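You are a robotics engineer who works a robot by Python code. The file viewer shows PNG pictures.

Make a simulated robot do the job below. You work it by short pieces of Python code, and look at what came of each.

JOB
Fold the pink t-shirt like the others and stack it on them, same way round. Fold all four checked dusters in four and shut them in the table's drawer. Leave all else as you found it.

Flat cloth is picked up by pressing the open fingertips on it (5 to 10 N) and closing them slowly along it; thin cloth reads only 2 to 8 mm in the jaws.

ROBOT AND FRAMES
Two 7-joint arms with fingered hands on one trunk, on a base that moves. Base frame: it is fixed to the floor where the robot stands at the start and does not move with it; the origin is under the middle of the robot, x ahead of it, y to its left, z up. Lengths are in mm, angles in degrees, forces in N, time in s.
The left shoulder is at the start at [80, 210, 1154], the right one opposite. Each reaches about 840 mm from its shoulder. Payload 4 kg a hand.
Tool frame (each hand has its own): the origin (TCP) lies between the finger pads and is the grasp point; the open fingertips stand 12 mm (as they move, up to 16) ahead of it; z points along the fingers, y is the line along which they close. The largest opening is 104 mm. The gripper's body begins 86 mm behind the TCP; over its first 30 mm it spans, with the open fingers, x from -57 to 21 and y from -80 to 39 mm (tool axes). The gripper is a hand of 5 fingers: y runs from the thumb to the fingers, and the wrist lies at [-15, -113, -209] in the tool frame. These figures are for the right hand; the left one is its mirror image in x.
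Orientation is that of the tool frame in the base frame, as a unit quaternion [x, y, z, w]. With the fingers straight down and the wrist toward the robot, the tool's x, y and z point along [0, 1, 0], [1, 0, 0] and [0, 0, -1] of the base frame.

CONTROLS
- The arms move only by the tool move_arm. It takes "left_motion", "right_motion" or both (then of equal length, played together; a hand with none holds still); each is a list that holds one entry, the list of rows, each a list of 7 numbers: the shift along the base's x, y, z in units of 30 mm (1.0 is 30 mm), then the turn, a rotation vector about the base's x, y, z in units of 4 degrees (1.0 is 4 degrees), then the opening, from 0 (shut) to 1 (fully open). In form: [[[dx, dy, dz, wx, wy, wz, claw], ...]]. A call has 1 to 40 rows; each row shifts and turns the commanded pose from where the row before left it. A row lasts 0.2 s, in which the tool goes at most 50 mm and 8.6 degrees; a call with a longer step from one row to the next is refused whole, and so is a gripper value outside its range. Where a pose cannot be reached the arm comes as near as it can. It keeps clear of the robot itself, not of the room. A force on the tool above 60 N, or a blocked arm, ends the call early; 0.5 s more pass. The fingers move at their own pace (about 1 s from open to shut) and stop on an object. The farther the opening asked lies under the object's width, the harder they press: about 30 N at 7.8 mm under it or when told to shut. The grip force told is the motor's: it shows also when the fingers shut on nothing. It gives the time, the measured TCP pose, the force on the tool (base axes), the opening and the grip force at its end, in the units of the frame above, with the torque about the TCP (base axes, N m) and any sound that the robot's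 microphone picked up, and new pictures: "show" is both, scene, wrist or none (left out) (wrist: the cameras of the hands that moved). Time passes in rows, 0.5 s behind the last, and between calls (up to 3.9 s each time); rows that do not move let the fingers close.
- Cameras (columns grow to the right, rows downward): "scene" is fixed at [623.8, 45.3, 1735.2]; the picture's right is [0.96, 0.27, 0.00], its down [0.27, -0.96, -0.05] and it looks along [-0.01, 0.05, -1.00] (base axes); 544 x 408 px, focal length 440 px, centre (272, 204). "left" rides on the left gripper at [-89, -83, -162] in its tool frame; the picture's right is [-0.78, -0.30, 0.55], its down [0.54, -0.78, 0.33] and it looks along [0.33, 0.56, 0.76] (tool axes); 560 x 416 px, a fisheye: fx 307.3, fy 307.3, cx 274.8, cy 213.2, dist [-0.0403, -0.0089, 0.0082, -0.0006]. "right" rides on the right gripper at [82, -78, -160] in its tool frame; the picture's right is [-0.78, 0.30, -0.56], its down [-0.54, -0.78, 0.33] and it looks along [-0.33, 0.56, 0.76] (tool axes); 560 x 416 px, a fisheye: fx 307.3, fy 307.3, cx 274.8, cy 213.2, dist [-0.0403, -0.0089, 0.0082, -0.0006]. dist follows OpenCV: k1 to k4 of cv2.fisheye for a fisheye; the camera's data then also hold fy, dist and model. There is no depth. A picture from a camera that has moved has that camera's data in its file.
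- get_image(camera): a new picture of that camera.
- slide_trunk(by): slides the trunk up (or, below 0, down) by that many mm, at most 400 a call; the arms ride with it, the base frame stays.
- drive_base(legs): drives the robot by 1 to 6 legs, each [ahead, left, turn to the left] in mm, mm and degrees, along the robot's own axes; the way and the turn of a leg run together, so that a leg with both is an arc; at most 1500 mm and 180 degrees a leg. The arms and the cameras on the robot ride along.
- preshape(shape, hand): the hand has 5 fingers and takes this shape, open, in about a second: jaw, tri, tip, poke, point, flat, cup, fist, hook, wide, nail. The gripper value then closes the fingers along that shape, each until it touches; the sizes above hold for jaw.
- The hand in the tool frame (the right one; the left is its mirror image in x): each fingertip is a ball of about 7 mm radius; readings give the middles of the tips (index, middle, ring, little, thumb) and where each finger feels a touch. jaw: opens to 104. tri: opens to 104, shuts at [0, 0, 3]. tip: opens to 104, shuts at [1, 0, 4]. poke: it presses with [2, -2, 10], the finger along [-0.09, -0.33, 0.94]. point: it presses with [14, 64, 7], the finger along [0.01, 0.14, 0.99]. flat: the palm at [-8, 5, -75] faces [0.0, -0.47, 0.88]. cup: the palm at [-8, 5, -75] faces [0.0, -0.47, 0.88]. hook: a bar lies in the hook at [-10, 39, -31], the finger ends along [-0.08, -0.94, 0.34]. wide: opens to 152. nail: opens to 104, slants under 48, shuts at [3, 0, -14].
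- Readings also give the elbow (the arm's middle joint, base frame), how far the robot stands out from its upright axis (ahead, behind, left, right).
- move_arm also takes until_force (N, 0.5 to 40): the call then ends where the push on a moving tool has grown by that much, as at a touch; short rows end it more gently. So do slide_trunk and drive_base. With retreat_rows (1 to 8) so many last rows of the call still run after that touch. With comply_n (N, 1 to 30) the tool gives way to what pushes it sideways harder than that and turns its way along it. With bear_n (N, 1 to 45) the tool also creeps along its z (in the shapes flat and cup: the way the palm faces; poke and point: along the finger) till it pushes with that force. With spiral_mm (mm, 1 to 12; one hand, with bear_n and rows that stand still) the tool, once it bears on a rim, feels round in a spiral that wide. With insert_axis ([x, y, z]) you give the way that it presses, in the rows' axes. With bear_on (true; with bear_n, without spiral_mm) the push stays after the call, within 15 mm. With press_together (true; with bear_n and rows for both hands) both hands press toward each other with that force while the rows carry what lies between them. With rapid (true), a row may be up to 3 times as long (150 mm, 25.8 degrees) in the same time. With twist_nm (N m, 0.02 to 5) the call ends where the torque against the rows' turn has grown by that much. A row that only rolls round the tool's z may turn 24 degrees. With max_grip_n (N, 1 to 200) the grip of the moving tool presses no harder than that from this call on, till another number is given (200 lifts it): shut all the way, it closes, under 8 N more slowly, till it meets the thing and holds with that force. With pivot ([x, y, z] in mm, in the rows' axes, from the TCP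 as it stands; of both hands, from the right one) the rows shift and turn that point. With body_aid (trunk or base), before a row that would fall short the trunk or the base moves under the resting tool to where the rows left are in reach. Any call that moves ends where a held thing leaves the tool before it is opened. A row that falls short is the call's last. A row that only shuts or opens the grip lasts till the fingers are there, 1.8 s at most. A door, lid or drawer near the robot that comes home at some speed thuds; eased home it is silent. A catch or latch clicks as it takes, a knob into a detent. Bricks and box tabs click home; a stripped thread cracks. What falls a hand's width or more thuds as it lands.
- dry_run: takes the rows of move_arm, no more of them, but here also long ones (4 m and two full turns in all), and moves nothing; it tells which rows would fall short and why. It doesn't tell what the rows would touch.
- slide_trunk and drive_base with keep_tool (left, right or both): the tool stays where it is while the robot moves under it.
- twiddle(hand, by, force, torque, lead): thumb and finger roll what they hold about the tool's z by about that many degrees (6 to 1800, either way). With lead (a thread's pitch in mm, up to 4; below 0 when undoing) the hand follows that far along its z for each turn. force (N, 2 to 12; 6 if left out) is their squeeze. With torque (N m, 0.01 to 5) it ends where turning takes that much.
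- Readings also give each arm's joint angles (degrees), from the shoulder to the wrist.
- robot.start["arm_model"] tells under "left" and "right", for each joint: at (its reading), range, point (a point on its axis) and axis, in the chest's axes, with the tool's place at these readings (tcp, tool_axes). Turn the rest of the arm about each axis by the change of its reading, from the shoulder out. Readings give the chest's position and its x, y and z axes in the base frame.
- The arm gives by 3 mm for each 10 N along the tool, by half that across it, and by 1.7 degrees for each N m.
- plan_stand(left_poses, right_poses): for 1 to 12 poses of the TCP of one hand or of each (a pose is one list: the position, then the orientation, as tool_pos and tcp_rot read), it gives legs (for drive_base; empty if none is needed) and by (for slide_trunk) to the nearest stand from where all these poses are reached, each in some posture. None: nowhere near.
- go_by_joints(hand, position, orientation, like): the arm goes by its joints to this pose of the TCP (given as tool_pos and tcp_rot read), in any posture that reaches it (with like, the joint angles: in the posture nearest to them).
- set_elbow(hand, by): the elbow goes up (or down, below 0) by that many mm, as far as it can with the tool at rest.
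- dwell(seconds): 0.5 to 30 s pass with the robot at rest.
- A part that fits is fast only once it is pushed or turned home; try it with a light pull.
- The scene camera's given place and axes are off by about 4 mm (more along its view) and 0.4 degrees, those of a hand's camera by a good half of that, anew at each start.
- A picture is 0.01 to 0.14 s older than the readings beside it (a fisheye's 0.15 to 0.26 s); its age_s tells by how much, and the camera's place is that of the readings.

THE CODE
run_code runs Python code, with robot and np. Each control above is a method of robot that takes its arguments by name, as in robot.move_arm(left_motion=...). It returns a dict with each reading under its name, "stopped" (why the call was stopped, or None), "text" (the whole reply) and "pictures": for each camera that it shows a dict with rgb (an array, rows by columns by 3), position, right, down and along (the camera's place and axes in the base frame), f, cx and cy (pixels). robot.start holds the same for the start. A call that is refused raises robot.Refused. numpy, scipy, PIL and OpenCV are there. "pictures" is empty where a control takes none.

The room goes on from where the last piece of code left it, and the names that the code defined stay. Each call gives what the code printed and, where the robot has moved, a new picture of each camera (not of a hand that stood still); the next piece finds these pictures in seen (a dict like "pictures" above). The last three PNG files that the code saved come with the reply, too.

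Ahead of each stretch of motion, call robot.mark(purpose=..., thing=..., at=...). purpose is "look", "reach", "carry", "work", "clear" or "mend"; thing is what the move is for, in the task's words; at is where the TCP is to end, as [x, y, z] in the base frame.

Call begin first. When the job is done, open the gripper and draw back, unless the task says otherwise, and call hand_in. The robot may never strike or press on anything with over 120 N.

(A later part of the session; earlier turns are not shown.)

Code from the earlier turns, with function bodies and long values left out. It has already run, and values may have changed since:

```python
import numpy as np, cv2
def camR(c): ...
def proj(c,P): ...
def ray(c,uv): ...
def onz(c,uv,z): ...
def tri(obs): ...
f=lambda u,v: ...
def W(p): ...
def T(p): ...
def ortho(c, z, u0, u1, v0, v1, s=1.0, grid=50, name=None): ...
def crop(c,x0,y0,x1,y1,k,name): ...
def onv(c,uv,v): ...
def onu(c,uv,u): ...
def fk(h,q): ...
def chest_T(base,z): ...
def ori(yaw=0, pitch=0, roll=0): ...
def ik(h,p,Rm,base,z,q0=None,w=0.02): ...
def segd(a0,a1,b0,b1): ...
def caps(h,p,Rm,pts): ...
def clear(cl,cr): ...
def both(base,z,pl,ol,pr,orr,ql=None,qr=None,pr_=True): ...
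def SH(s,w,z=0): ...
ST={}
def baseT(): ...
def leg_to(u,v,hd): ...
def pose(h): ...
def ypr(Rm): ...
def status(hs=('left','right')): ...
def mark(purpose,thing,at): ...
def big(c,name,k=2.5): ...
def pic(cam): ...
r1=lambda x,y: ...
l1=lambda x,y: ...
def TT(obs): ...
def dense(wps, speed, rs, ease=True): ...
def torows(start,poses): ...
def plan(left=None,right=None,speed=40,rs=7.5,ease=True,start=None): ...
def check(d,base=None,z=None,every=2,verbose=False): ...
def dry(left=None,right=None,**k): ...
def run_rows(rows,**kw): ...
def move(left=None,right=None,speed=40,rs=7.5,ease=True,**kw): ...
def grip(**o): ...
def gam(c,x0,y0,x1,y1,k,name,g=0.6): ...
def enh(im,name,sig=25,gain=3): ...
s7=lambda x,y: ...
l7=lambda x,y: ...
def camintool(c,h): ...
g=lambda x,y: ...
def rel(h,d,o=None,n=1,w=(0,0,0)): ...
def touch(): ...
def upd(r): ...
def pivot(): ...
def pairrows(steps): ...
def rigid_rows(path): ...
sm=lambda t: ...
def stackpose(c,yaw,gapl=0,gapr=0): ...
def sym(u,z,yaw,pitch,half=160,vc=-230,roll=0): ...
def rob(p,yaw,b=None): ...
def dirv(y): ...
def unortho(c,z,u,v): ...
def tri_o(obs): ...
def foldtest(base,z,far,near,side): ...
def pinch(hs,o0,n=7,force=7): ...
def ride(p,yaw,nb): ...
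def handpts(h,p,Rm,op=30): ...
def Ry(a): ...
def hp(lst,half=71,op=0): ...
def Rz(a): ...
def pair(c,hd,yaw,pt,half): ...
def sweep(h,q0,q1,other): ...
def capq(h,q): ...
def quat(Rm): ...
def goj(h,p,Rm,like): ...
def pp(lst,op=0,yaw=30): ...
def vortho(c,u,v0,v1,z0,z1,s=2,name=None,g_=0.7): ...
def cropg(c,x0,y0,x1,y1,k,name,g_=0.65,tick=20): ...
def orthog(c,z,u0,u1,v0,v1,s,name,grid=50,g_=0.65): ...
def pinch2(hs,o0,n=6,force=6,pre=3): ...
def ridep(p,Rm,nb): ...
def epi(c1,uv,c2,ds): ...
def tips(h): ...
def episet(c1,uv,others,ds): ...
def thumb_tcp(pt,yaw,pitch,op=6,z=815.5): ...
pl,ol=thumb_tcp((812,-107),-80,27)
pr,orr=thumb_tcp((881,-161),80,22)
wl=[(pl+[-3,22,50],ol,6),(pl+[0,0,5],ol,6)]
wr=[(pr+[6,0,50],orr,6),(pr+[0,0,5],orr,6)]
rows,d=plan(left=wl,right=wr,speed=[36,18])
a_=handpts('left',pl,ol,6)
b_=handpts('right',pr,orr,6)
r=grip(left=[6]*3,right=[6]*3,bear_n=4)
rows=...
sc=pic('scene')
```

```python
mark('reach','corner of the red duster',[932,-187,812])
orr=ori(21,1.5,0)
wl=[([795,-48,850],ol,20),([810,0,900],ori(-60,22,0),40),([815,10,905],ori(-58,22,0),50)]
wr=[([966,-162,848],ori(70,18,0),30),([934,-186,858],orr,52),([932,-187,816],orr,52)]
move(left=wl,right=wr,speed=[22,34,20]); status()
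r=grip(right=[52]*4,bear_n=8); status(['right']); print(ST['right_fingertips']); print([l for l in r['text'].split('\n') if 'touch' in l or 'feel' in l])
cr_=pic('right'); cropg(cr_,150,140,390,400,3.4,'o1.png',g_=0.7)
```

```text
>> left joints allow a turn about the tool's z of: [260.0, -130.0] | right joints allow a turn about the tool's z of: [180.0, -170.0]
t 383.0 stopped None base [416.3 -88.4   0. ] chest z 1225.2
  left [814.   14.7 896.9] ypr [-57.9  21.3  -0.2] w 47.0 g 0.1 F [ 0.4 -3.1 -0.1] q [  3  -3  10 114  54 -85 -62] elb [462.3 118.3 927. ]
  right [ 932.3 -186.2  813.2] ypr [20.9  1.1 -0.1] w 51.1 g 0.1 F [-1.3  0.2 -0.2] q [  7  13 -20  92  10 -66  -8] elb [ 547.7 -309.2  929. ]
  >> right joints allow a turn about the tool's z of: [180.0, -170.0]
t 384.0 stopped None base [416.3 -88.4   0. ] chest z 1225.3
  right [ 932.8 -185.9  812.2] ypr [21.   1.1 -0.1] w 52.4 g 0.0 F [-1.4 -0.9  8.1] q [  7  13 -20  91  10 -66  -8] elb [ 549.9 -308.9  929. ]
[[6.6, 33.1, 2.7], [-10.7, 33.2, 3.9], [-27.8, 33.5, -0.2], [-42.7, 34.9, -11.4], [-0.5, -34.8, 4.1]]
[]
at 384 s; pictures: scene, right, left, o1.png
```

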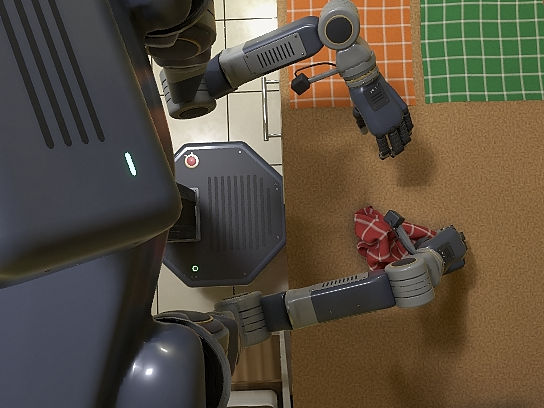

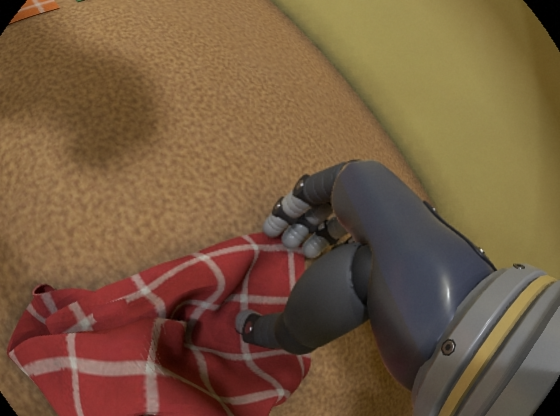

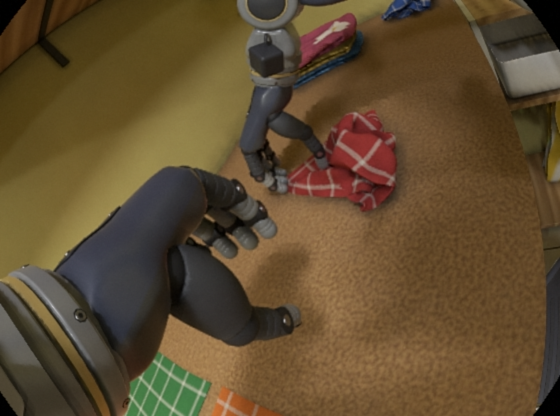

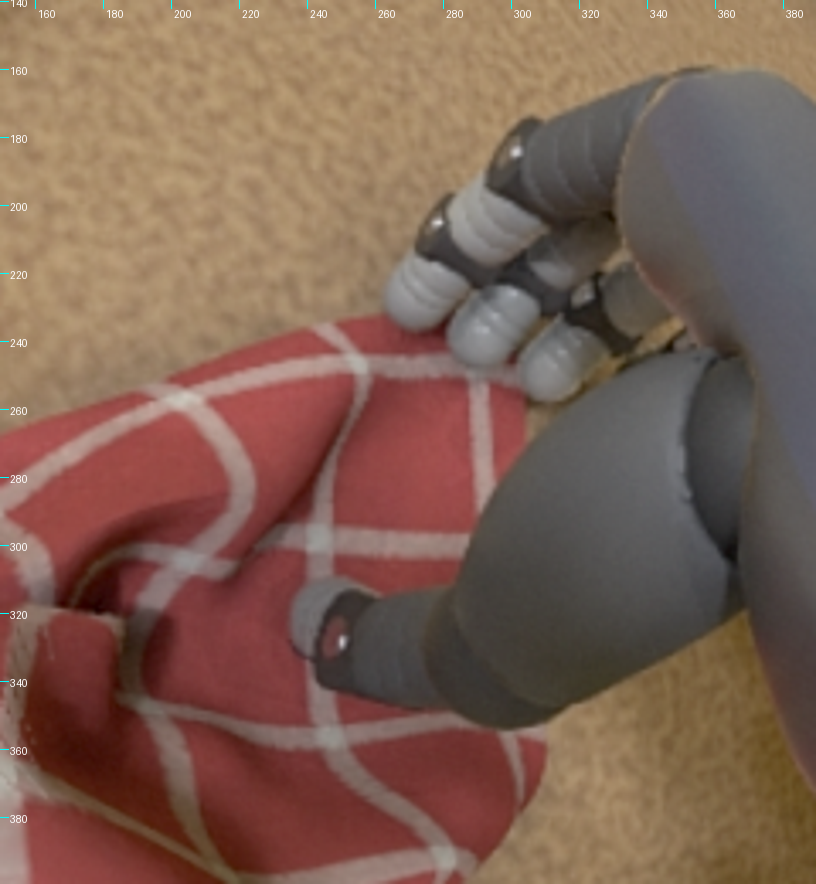

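```python
r=grip(right=[44,36,28,20,12,6,0,0],bear_n=8,max_grip_n=6); status(['right']); print(ST['right_fingertips']); print([l for l in r['text'].split('\n') if 'touch' in l or 'feel' in l])
cr_=pic('right'); cropg(cr_,150,140,390,400,3.4,'o1.png',g_=0.7)
cl_=pic('left'); cropg(cl_,230,110,410,230,5,'o2.png',g_=0.7)
```

```text
>> right joints allow a turn about the tool's z of: [180.0, -170.0]
t 386.3 stopped None base [416.3 -88.4   0. ] chest z 1225.2
  right [ 932.4 -186.2  811.5] ypr [21.   1.2 -0.1] w 32.8 g 5.5 F [-2.6 -1.4  6.8] q [  7  13 -20  91  10 -66  -8] elb [ 547.7 -309.2  929. ]
[[6.8, 21.1, 2.7], [-11.0, 22.9, 2.1], [-26.2, 19.0, -0.2], [-42.9, 21.9, -12.5], [-0.2, -19.8, 2.5]]
[]
at 386 s; pictures: scene, right, o1.png, o2.png
```

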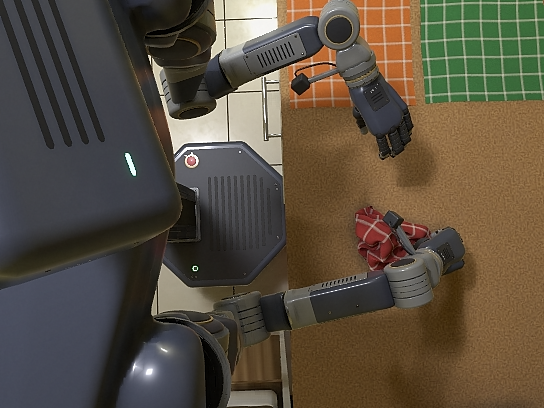

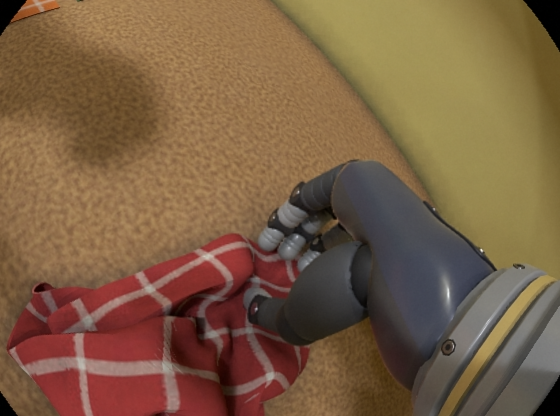

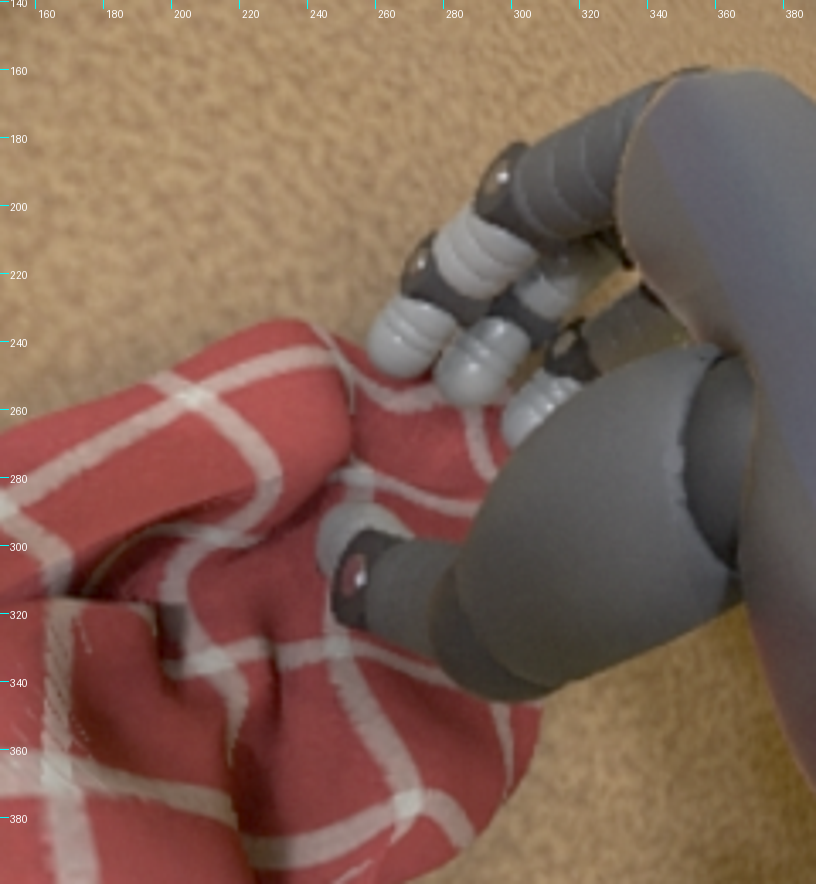

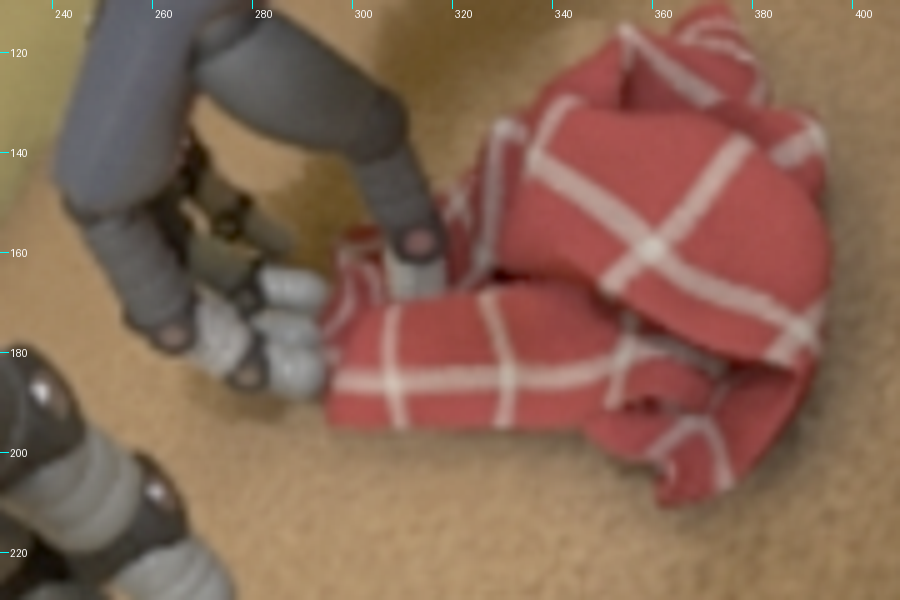

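```python
r=grip(right=[0,0,0,0],bear_n=8,max_grip_n=10); status(['right']); print(ST['right_fingertips'])
cr_=pic('right'); cropg(cr_,150,140,390,400,3.4,'o1.png',g_=0.7)
```

```text
>> right joints allow a turn about the tool's z of: [180.0, -170.0]
t 387.8 stopped None base [416.3 -88.3   0. ] chest z 1225.2
  right [ 934.7 -185.2  810.4] ypr [21.   1.9 -0.1] w 16.4 g 10.0 F [2.6 0.9 6.3] q [  7  13 -20  91  10 -64  -8] elb [ 545.8 -308.6  929. ]
[[6.2, 11.8, 2.2], [-10.8, 13.5, 2.4], [-27.1, 10.7, -0.6], [-42.5, 12.5, -11.3], [0.9, -4.9, 0.4]]
at 388 s; pictures: scene, right, o1.png
```

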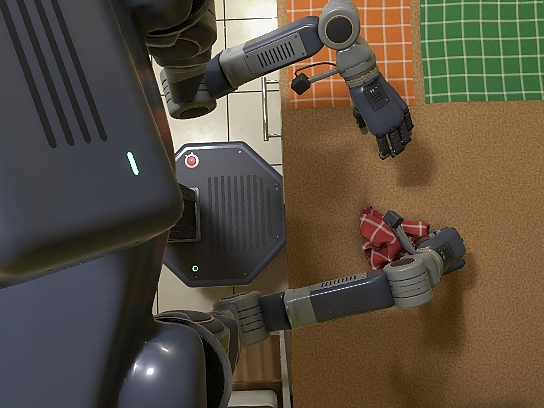

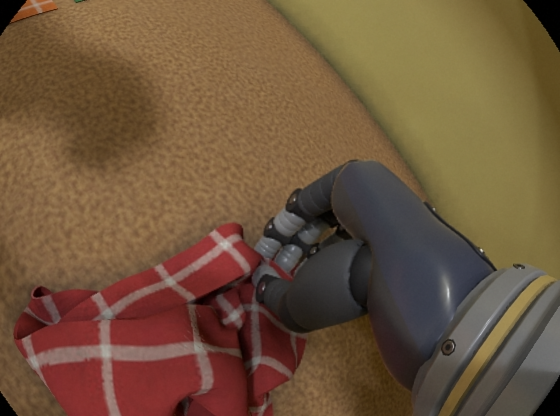

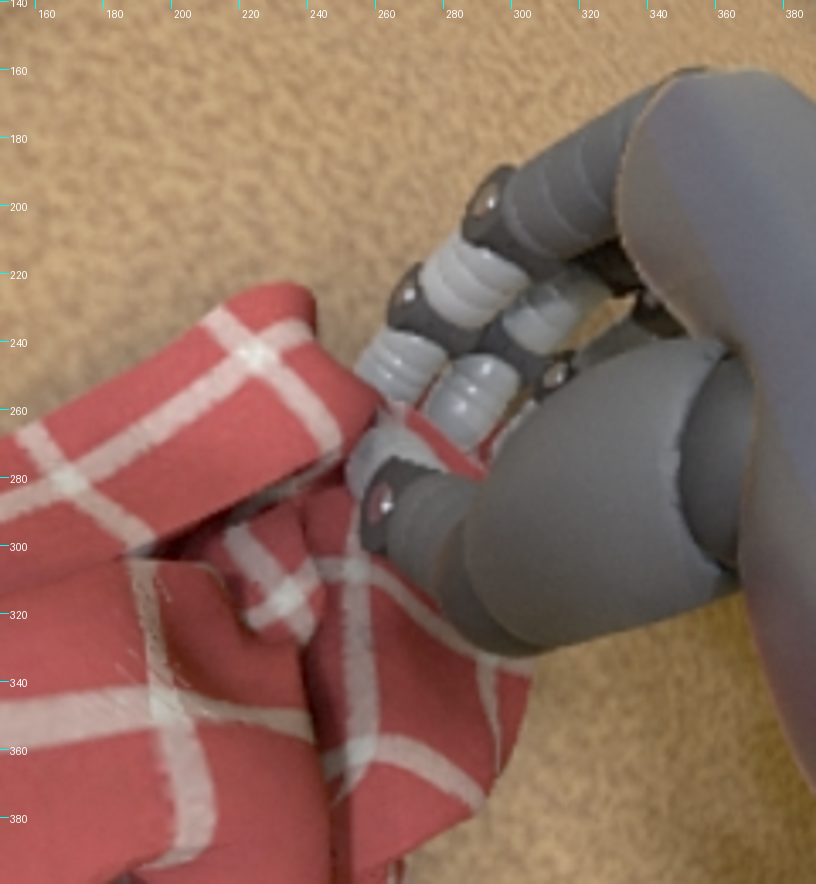

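```python
grip(right=[0,0],max_grip_n=18); print(ST['right_width'],ST['right_fingertips'])
mark('carry','red duster',[840,-130,1175])
wr=[([930,-185,840],ori(21,2,0),0),([880,-165,1000],ori(18,20,0),0),([840,-140,1175],ori(15,42,0),0)]
rows,d=plan(right=wr,speed=[14,32,36]); check(d)
run_rows(rows); status(['right'])
```

```text
>> right joints allow a turn about the tool's z of: [180.0, -170.0]
7.6 [[5.7, 11.1, 4.0], [-10.8, 9.3, 3.1], [-27.3, 5.4, 0.0], [-43.3, 8.7, -11.9], [1.2, -3.3, -0.7]]
rows 14 clear (103, ('hand', 'cam'), 0) {'right': {'err': 0, 'elbz': 927, 'umax': 992, 'vmin': -374, 'wristtop': 1314, 'q': [-9, 32, -25, 141, -12, -96, 15]}}
  >> right joints allow a turn about the tool's z of: [160.0, -200.0]
t 392.4 stopped None base [416.3 -88.4   0. ] chest z 1225.2
  right [ 838.4 -140.2 1168.3] ypr [14.9 41.2  0.2] w 2.2 g 18.4 F [-1.6  1.8  0.4] q [ -9  31 -25 143 -13 -97  15] elb [ 639.1 -282.9  959. ]
at 392 s; pictures: scene, right
```

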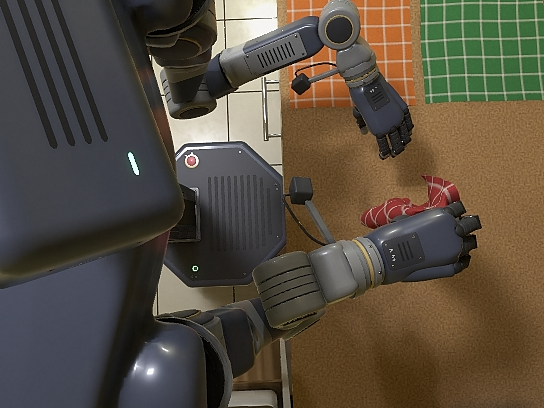

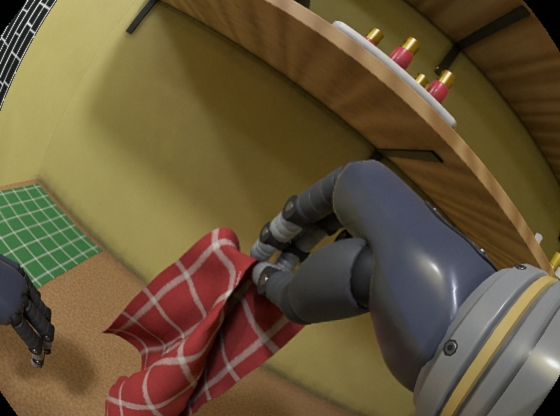

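```python
cl_=pic('left'); cr_=pic('right'); sc=pic('scene')
big(cl_,'o1.png',1.7); cropg(cr_,90,215,320,416,4,'o2.png',g_=0.8); cropg(sc,350,160,490,250,6.5,'o3.png',g_=0.8,tick=10)
```

```text
at 395 s; pictures: o1.png, o2.png, o3.png
```

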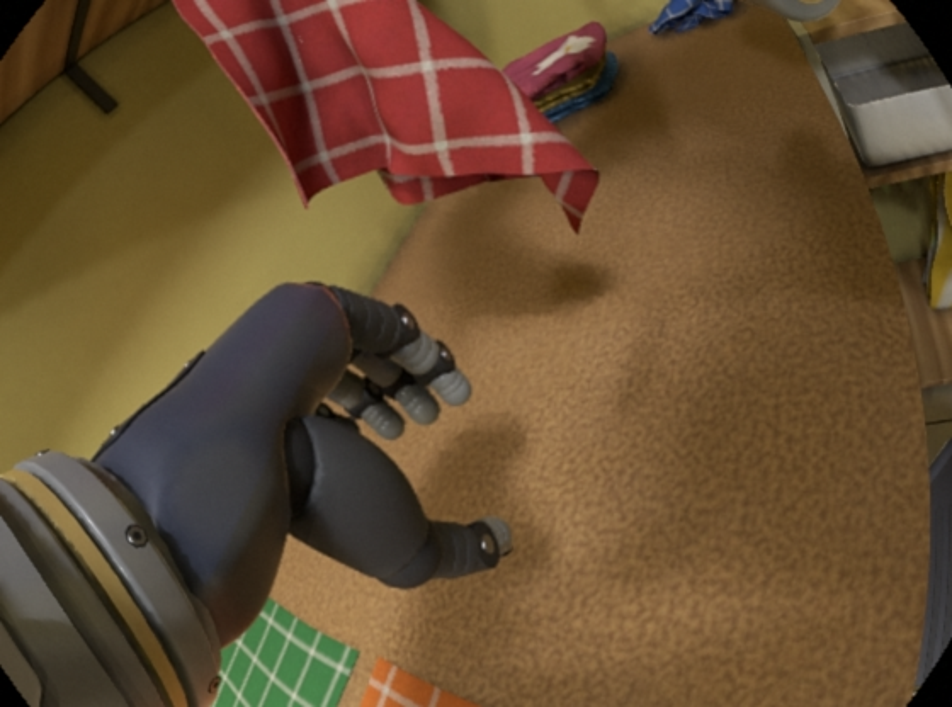

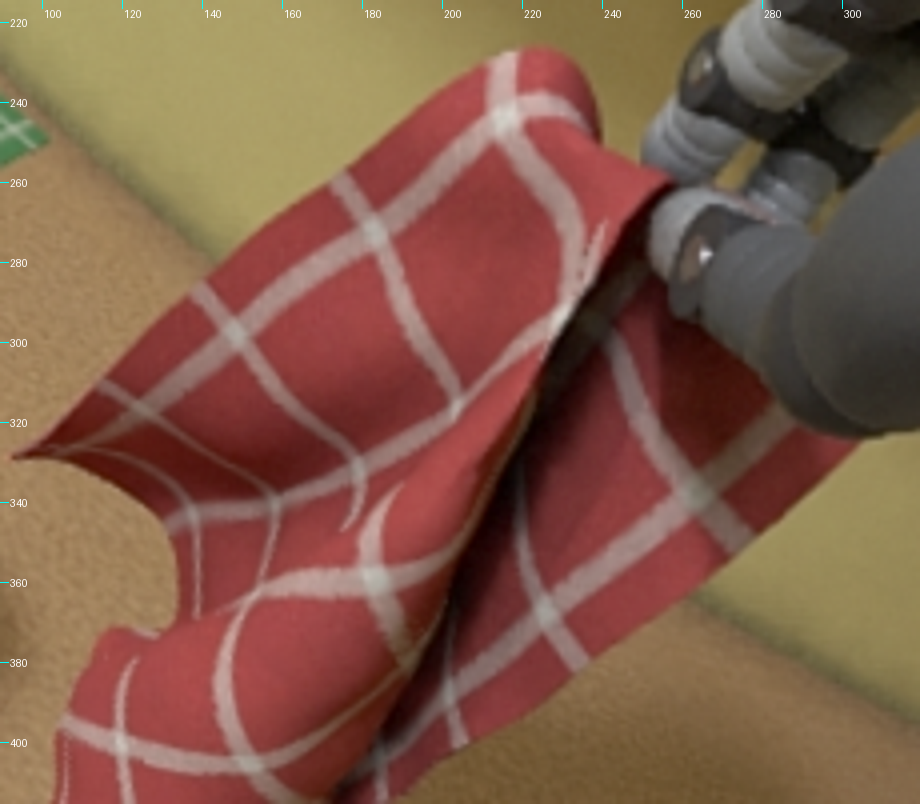

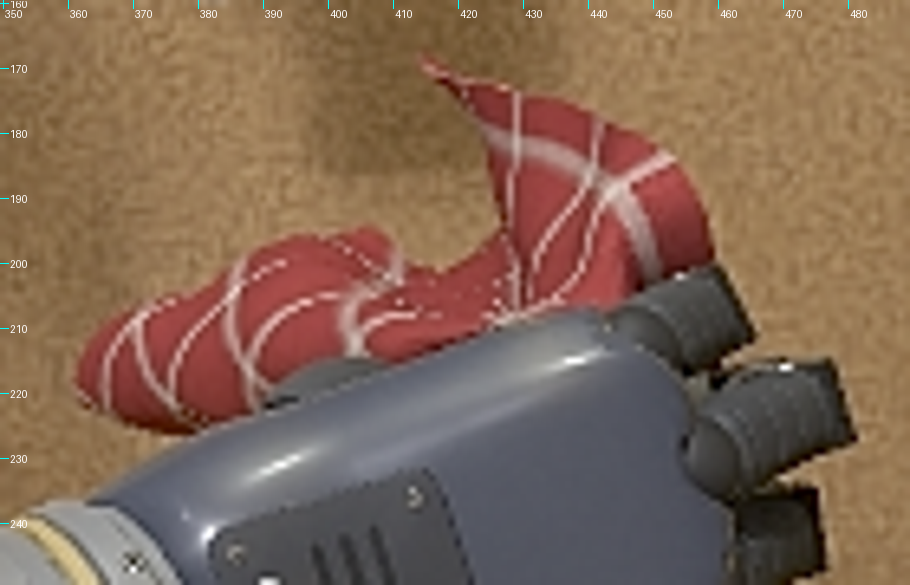

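```python
cropg(cl_,95,0,255,135,6,'o1.png',g_=0.8,tick=10)
print('tip',TT([(cl_,(180.5,121)),(cr_,(93,329)),(sc,(414.3,168.3))]))
print('D',T(onz(cl_,(340,136),840)))
for n,a,b,c_ in (('21',(153,58),(126,318),(429,181)),('31',(131,21),(149,297),(440,186)),('22',(180,52),(158,340),None),('12',(191,92),(138,343),None)):
    o=[(cl_,a),(cr_,b)]; print(n,TT(o), np.round(proj(sc,W(TT(o)[0]))[0]))
```

```text
tip (array([854.7, -54. , 994.4]), [array([ 0.7, -1.4]), array([0.2, 2.2]), array([ 1.1, -1.5])])
D [ 849.7 -199.9  840. ]
21 (array([ 851.6,  -75.8, 1045.6]), [array([ 0.7, -0.1]), array([-0.1, -0.6])]) [425. 176.]
31 (array([ 848.2,  -83.7, 1083.9]), [array([-0.4,  0.1]), array([0. , 0.4])]) [432. 179.]
22 (array([ 862.7, -110. , 1036.3]), [array([-0.9,  0.2]), array([0.1, 0.9])]) [431. 198.]
12 (array([ 874.7,  -96.5, 1002.2]), [array([-1.1,  0.3]), array([0.1, 1. ])]) [430. 191.]
at 395 s; pictures: o1.png
```

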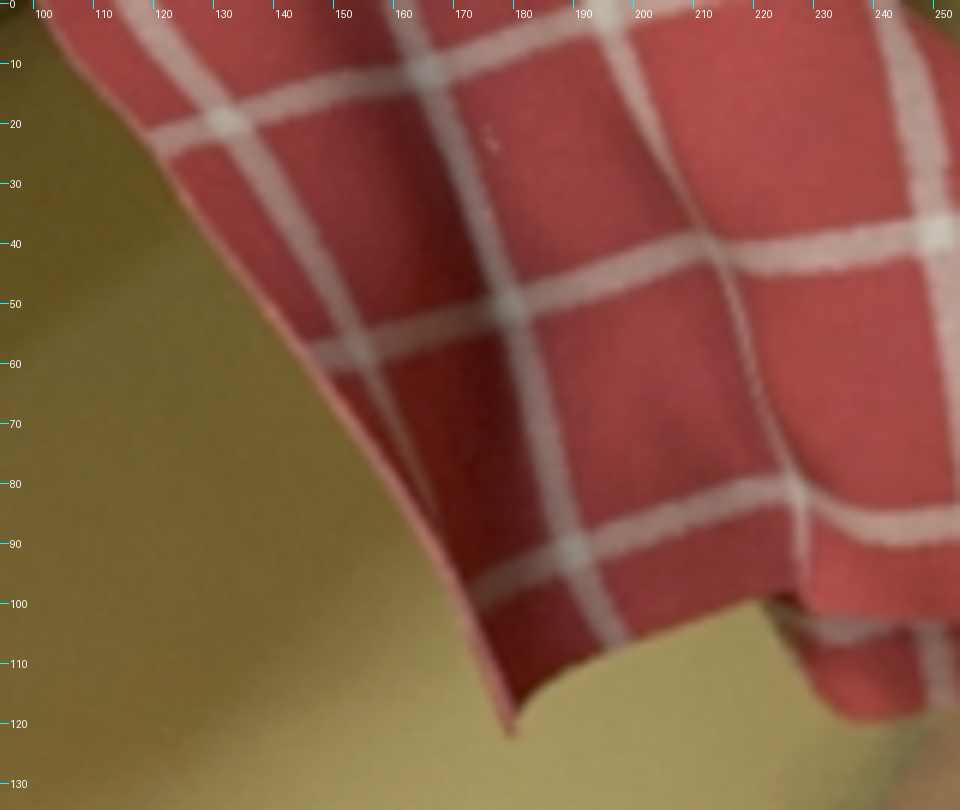

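```python
def frame(y,z):
    z=np.array(z,float); z/=np.linalg.norm(z); y=np.array(y,float); y-=z*(y@z); y/=np.linalg.norm(y); return np.array([np.cross(y,z),y,z]).T
ol=frame((0.87,0.42,0.22),(0.43,-0.86,-0.25)); G=np.array([862,-70,1017.])
print(ypr(ol), ol@np.array([-6,0,0]))
mark('reach','second corner of the red duster',G)
wl=[(G-ol[:,2]*62,ol,40),(G,ol,40)]
rows,d=plan(left=wl,speed=[40,22]); check(d)
r=robot.dry_run(left_motion=[rows['left']]); print(r['text'][:100])
if r['text'].startswith('every row'):
    run_rows(rows); status(['left'])
    cl_=pic('left'); cr_=pic('right'); cropg(cl_,170,130,390,350,4,'o1.png',g_=0.8); cropg(cr_,20,240,220,416,4.5,'o2.png',g_=0.8)
```

```text
[ 23.3  12.2 -75.1] [-0.5 -1.9  5.7]
rows 16 clear (123, ('fing', 'fing'), 15) {'left': {'err': 0, 'elbz': 926, 'umax': 891, 'vmin': -95, 'wristtop': 1137, 'q': [12, -18, -22, 119, 44, -26, 22]}}
every row is in reach
left fingertips at the last pose, as now bent (base frame): [[867.0, 212.0, 10
  >> left joints allow a turn about the tool's z of: [0.0, -130.0]
t 398.7 stopped None base [416.3 -88.4   0. ] chest z 1225.2
  left [ 861.4  -70.1 1017.5] ypr [ 23.4  12.2 -75.1] w 39.9 g 0.1 F [ 0.9 -1.7  0.6] q [ 10 -19 -21 120  43 -25  22] elb [383.1 110.2 948. ]
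at 399 s; pictures: scene, left, o1.png, o2.png
```

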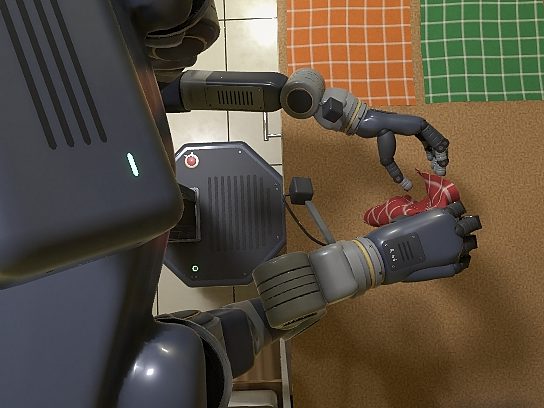

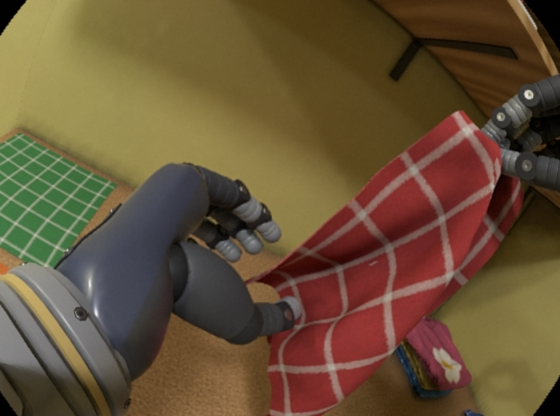

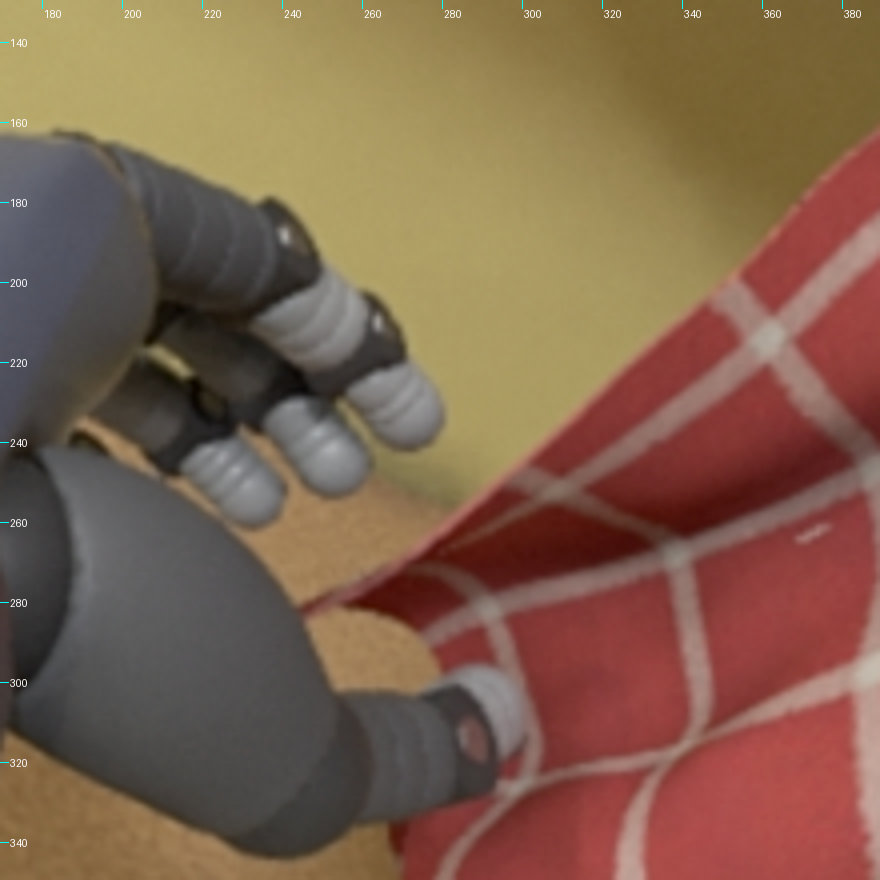

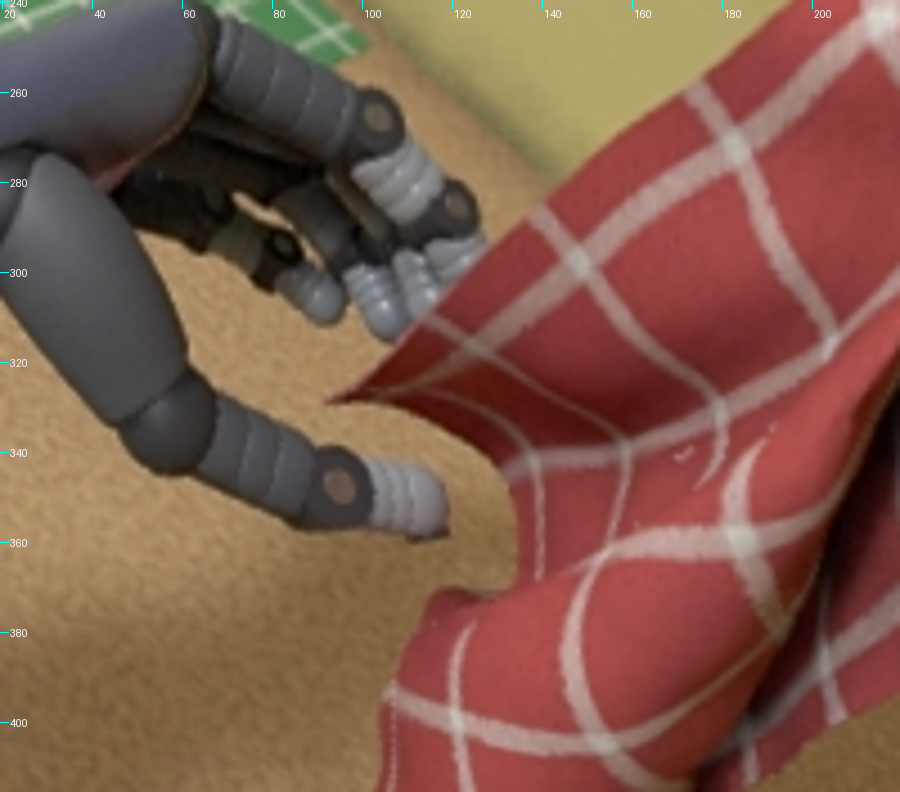

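```python
rows={'left':rel('left',ol[:,2]*6,26)+rel('left',[0,0,0],12)+rel('left',[0,0,0],0)+rel('left',[0,0,0],0)}
run_rows(rows,max_grip_n=14); status(['left']); print(ST['left_fingertips'])
cl_=pic('left'); cropg(cl_,170,130,390,350,4,'o1.png',g_=0.8)
```

```text
>> left joints allow a turn about the tool's z of: [0.0, -130.0]
t 401.0 stopped None base [416.3 -88.4   0. ] chest z 1225.2
  left [ 864.3  -74.9 1016.2] ypr [ 23.4  12.2 -75.1] w 0.0 g 14.4 F [ 1.1 -1.7  0.6] q [ 11 -18 -22 120  42 -25  24] elb [386.2 110.2 946. ]
[[-7.0, 4.2, 5.3], [11.0, 4.4, 4.8], [28.0, 0.2, 0.3], [42.3, 2.4, -12.3], [0.1, -8.8, 4.1]]
at 401 s; pictures: scene, left, o1.png
```

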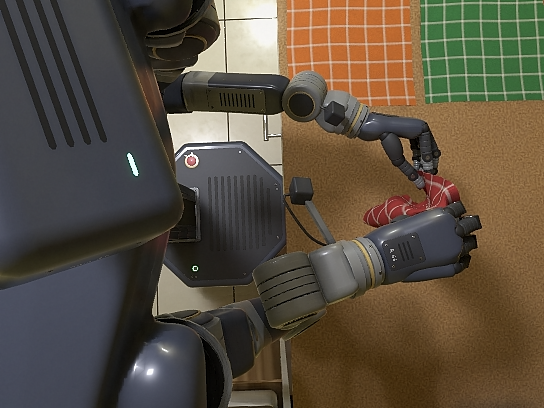

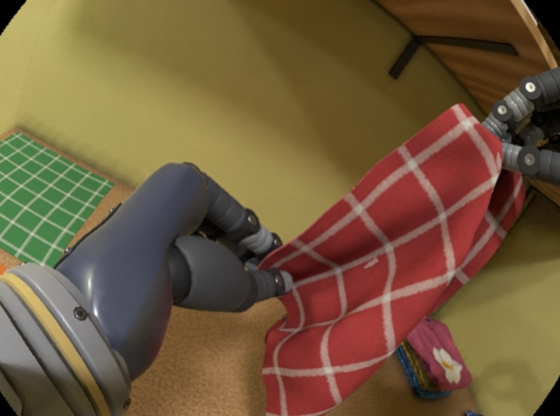

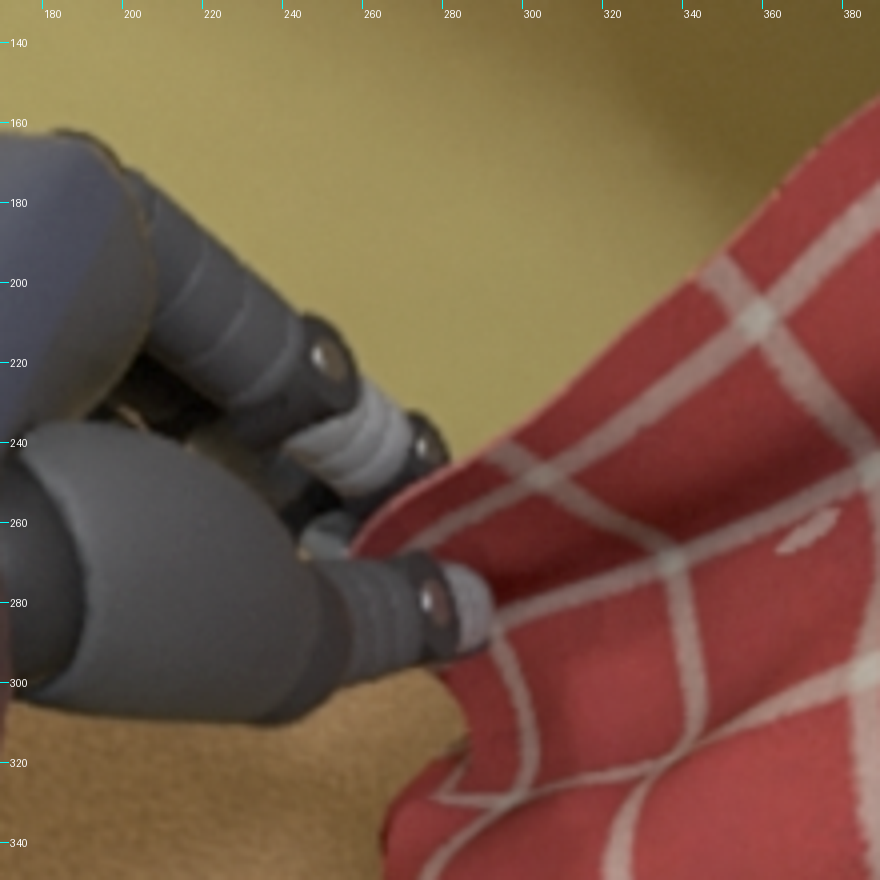

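```python
mark('work','fold the red duster',[790,31,825])
wl=[([850,-20,1060],ori(5,18,-40),0),([815,30,1088],ori(-15,22,-5),0)]
wr=[([835,-150,1120],ori(0,32,5),0),([815,-158,1046],ori(-18,20,12),0)]
rows,d=plan(left=wl,right=wr,speed=30); check(d,every=1)
print([round(np.linalg.norm(a[0]-b[0])) for a,b in zip(d['left'],d['right'])])
r=robot.dry_run(left_motion=[rows['left']],right_motion=[rows['right']]); print(r['text'][:100])
```

```text
rows 11 clear (28, ('cam', 'cam'), 8) {'left': {'err': 0, 'elbz': 925, 'umax': 894, 'vmin': -94, 'wristtop': 1297, 'q': [17, 25, -23, 143, 19, -104, 10]}, 'right': {'err': 0, 'elbz': 933, 'umax': 868, 'vmin': -361, 'wristtop': 1311, 'q': [-18, 17, -30, 134, -38, -105, 44]}}
[162, 154, 147, 143, 143, 146, 151, 160, 172, 186, 193]
every row is in reach
left fingertips at the last pose, as now bent (base frame): [[773.0, 269.0, 10
at 401 s; pictures: scene
```

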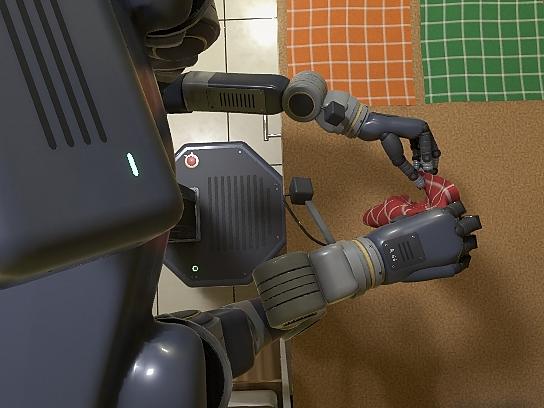

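```python
wl=[([858,-15,1060],ori(5,18,-40),0),([838,30,1088],ori(-15,22,-5),0)]
wr=[([840,-155,1120],ori(0,32,5),0),([838,-158,1046],ori(-18,20,12),0)]
move(left=wl,right=wr,speed=28); status()
```

```text
>> left joints allow a turn about the tool's z of: [240.0, -30.0] | right joints allow a turn about the tool's z of: [190.0, -290.0]
t 404.2 stopped None base [416.3 -88.4   0. ] chest z 1225.2
  left [ 837.3   29.2 1086.6] ypr [-15.2  21.8  -5. ] w 0.0 g 14.0 F [ 0.9 -6.  -2.2] q [  16   26  -22  139   19 -103   10] elb [607.6 162.  948. ]
  right [ 837.6 -156.3 1046.7] ypr [-17.8  20.1  11.9] w 1.8 g 17.7 F [-1.6  3.3  1.6] q [ -17   18  -28  132  -36 -104   43] elb [ 574. -283.  934.]
at 404 s; pictures: scene, right, left
```

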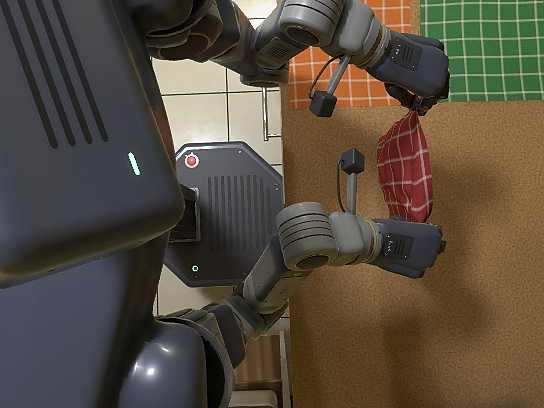

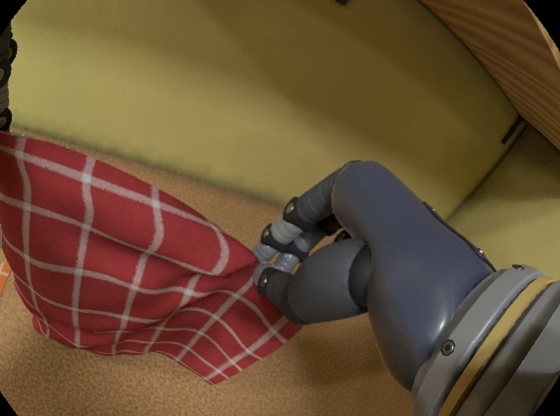

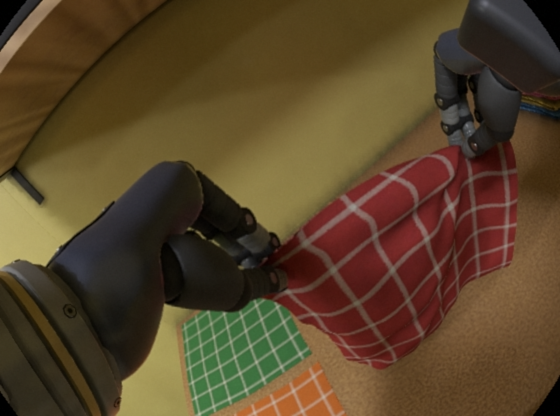

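```python
cl_=pic('left'); cr_=pic('right'); sc=pic('scene')
print(TT([(cl_,(511,265)),(cr_,(213,383))]))
cropg(cl_,260,130,530,380,3.4,'o1.png',g_=0.8); cropg(cr_,0,120,320,400,3,'o2.png',g_=0.8); cropg(sc,360,95,450,235,6,'o3.png',g_=0.8,tick=10)
```

```text
(array([ 819.4, -188.6,  827.2]), [array([-1.8, -0.4]), array([1., 2.])])
at 405 s; pictures: o1.png, o2.png, o3.png
```

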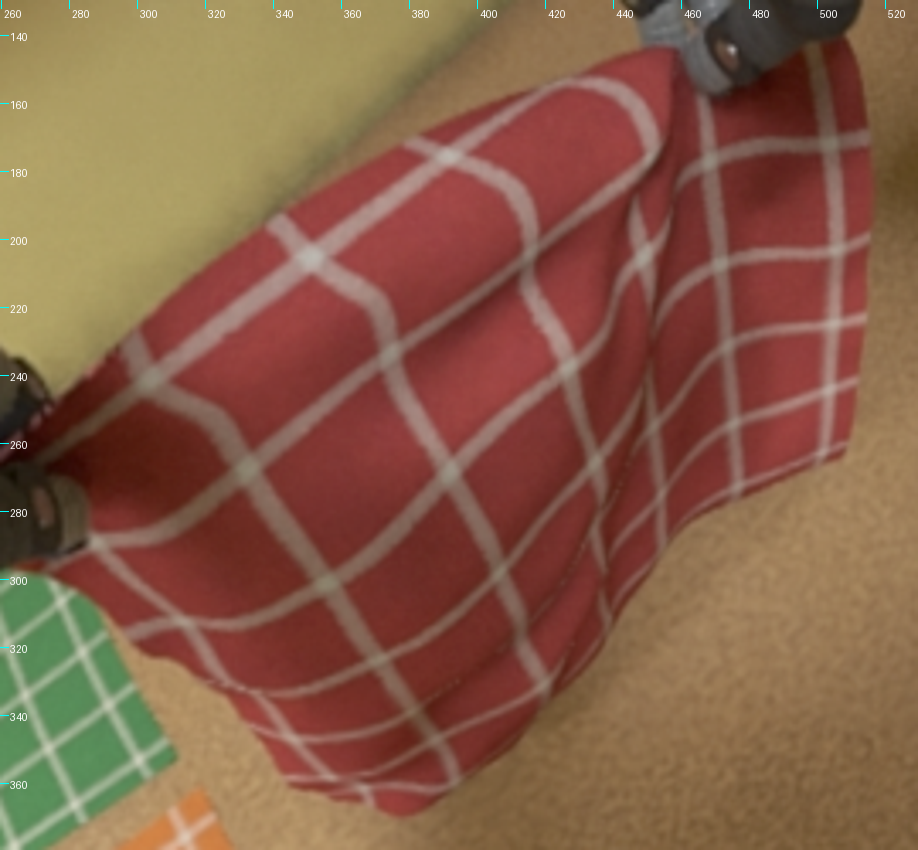

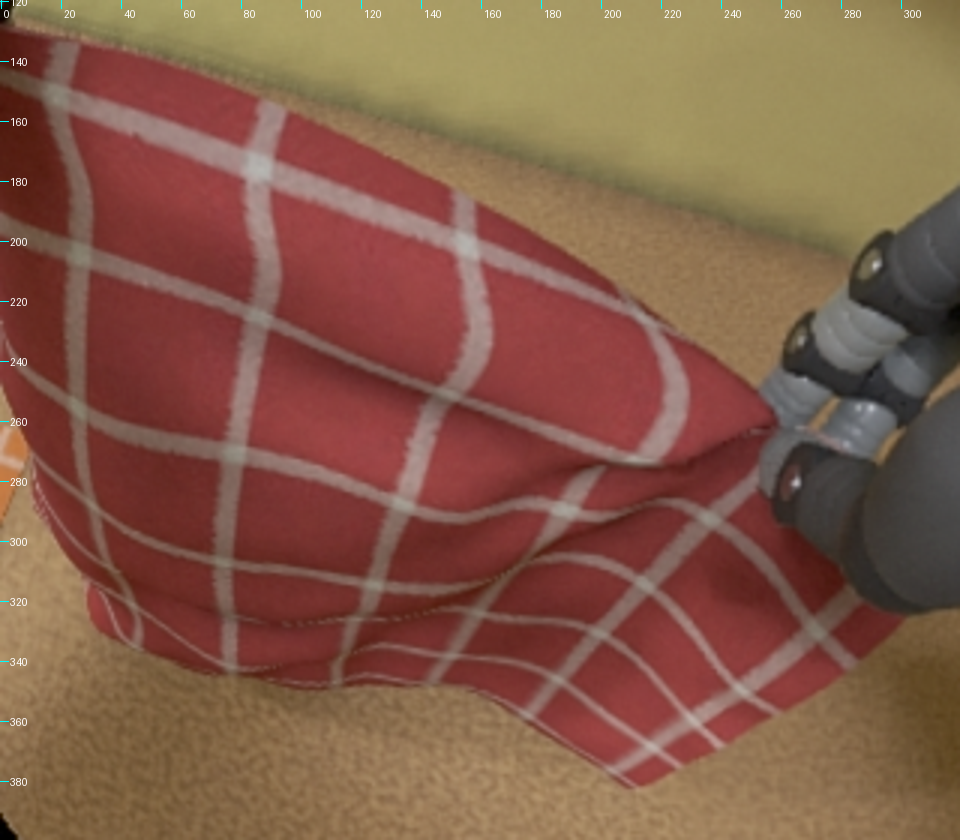

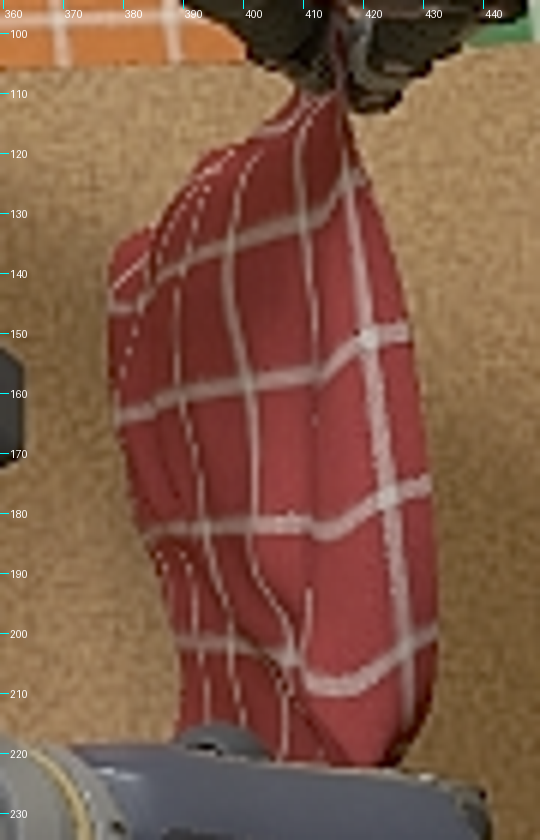

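```python
wl=[([995,27,1068],ori(-15,26,-5),0),([955,27,1025],ori(-15,28,-5),0),([862,27,942],ori(-15,28,-5),0),([772,27,872],ori(-15,24,-5),0)]
wr=[([995,-157,1040],ori(-12,26,12),0),([955,-157,997],ori(-8,28,12),0),([865,-157,914],ori(-4,28,12),0),([785,-157,852],ori(0,24,12),0)]
rows,d=plan(left=wl,right=wr,speed=[36,24,30,28]); check(d,every=1)
r=robot.dry_run(left_motion=[rows['left']],right_motion=[rows['right']]); print(r['text'][:100])
if r['text'].startswith('every row'):
    run_rows(rows); status()
    sc=pic('scene'); ortho(sc,803,680,1060,-280,120,2.2,grid=50,name='o1.png')
```

```text
rows 19 clear (34, ('cam', 'cam'), 0) {'left': {'err': 0, 'elbz': 925, 'umax': 1028, 'vmin': -27, 'wristtop': 1295, 'q': [11, -37, -9, 126, 31, -36, -37]}, 'right': {'err': 0, 'elbz': 925, 'umax': 1021, 'vmin': -387, 'wristtop': 1255, 'q': [-7, -32, -18, 119, -31, -28, 37]}}
every row is in reach
left fingertips at the last pose, as now bent (base frame): [[734.0, 258.0, 87
  >> left joints allow a turn about the tool's z of: [100.0, 0.0] | right joints allow a turn about the tool's z of: [20.0, -70.0]
t 409.4 stopped None base [416.3 -88.4   0. ] chest z 1225.2
  left [771.8  27.1 872.5] ypr [-14.7  24.2  -5. ] w 0.0 g 13.8 F [-0.  -4.6 -0.6] q [ 12 -39 -10 127  31 -35 -39] elb [ 297.6   83.  1005. ]
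  right [ 784.5 -158.6  851.8] ypr [ 0.  24.1 11.8] w 1.8 g 18.1 F [-1.5  3.6 -1.6] q [ -4 -34 -18 120 -30 -26  35] elb [ 315.  -317.5  989. ]
at 409 s; pictures: scene, right, left, o1.png
```

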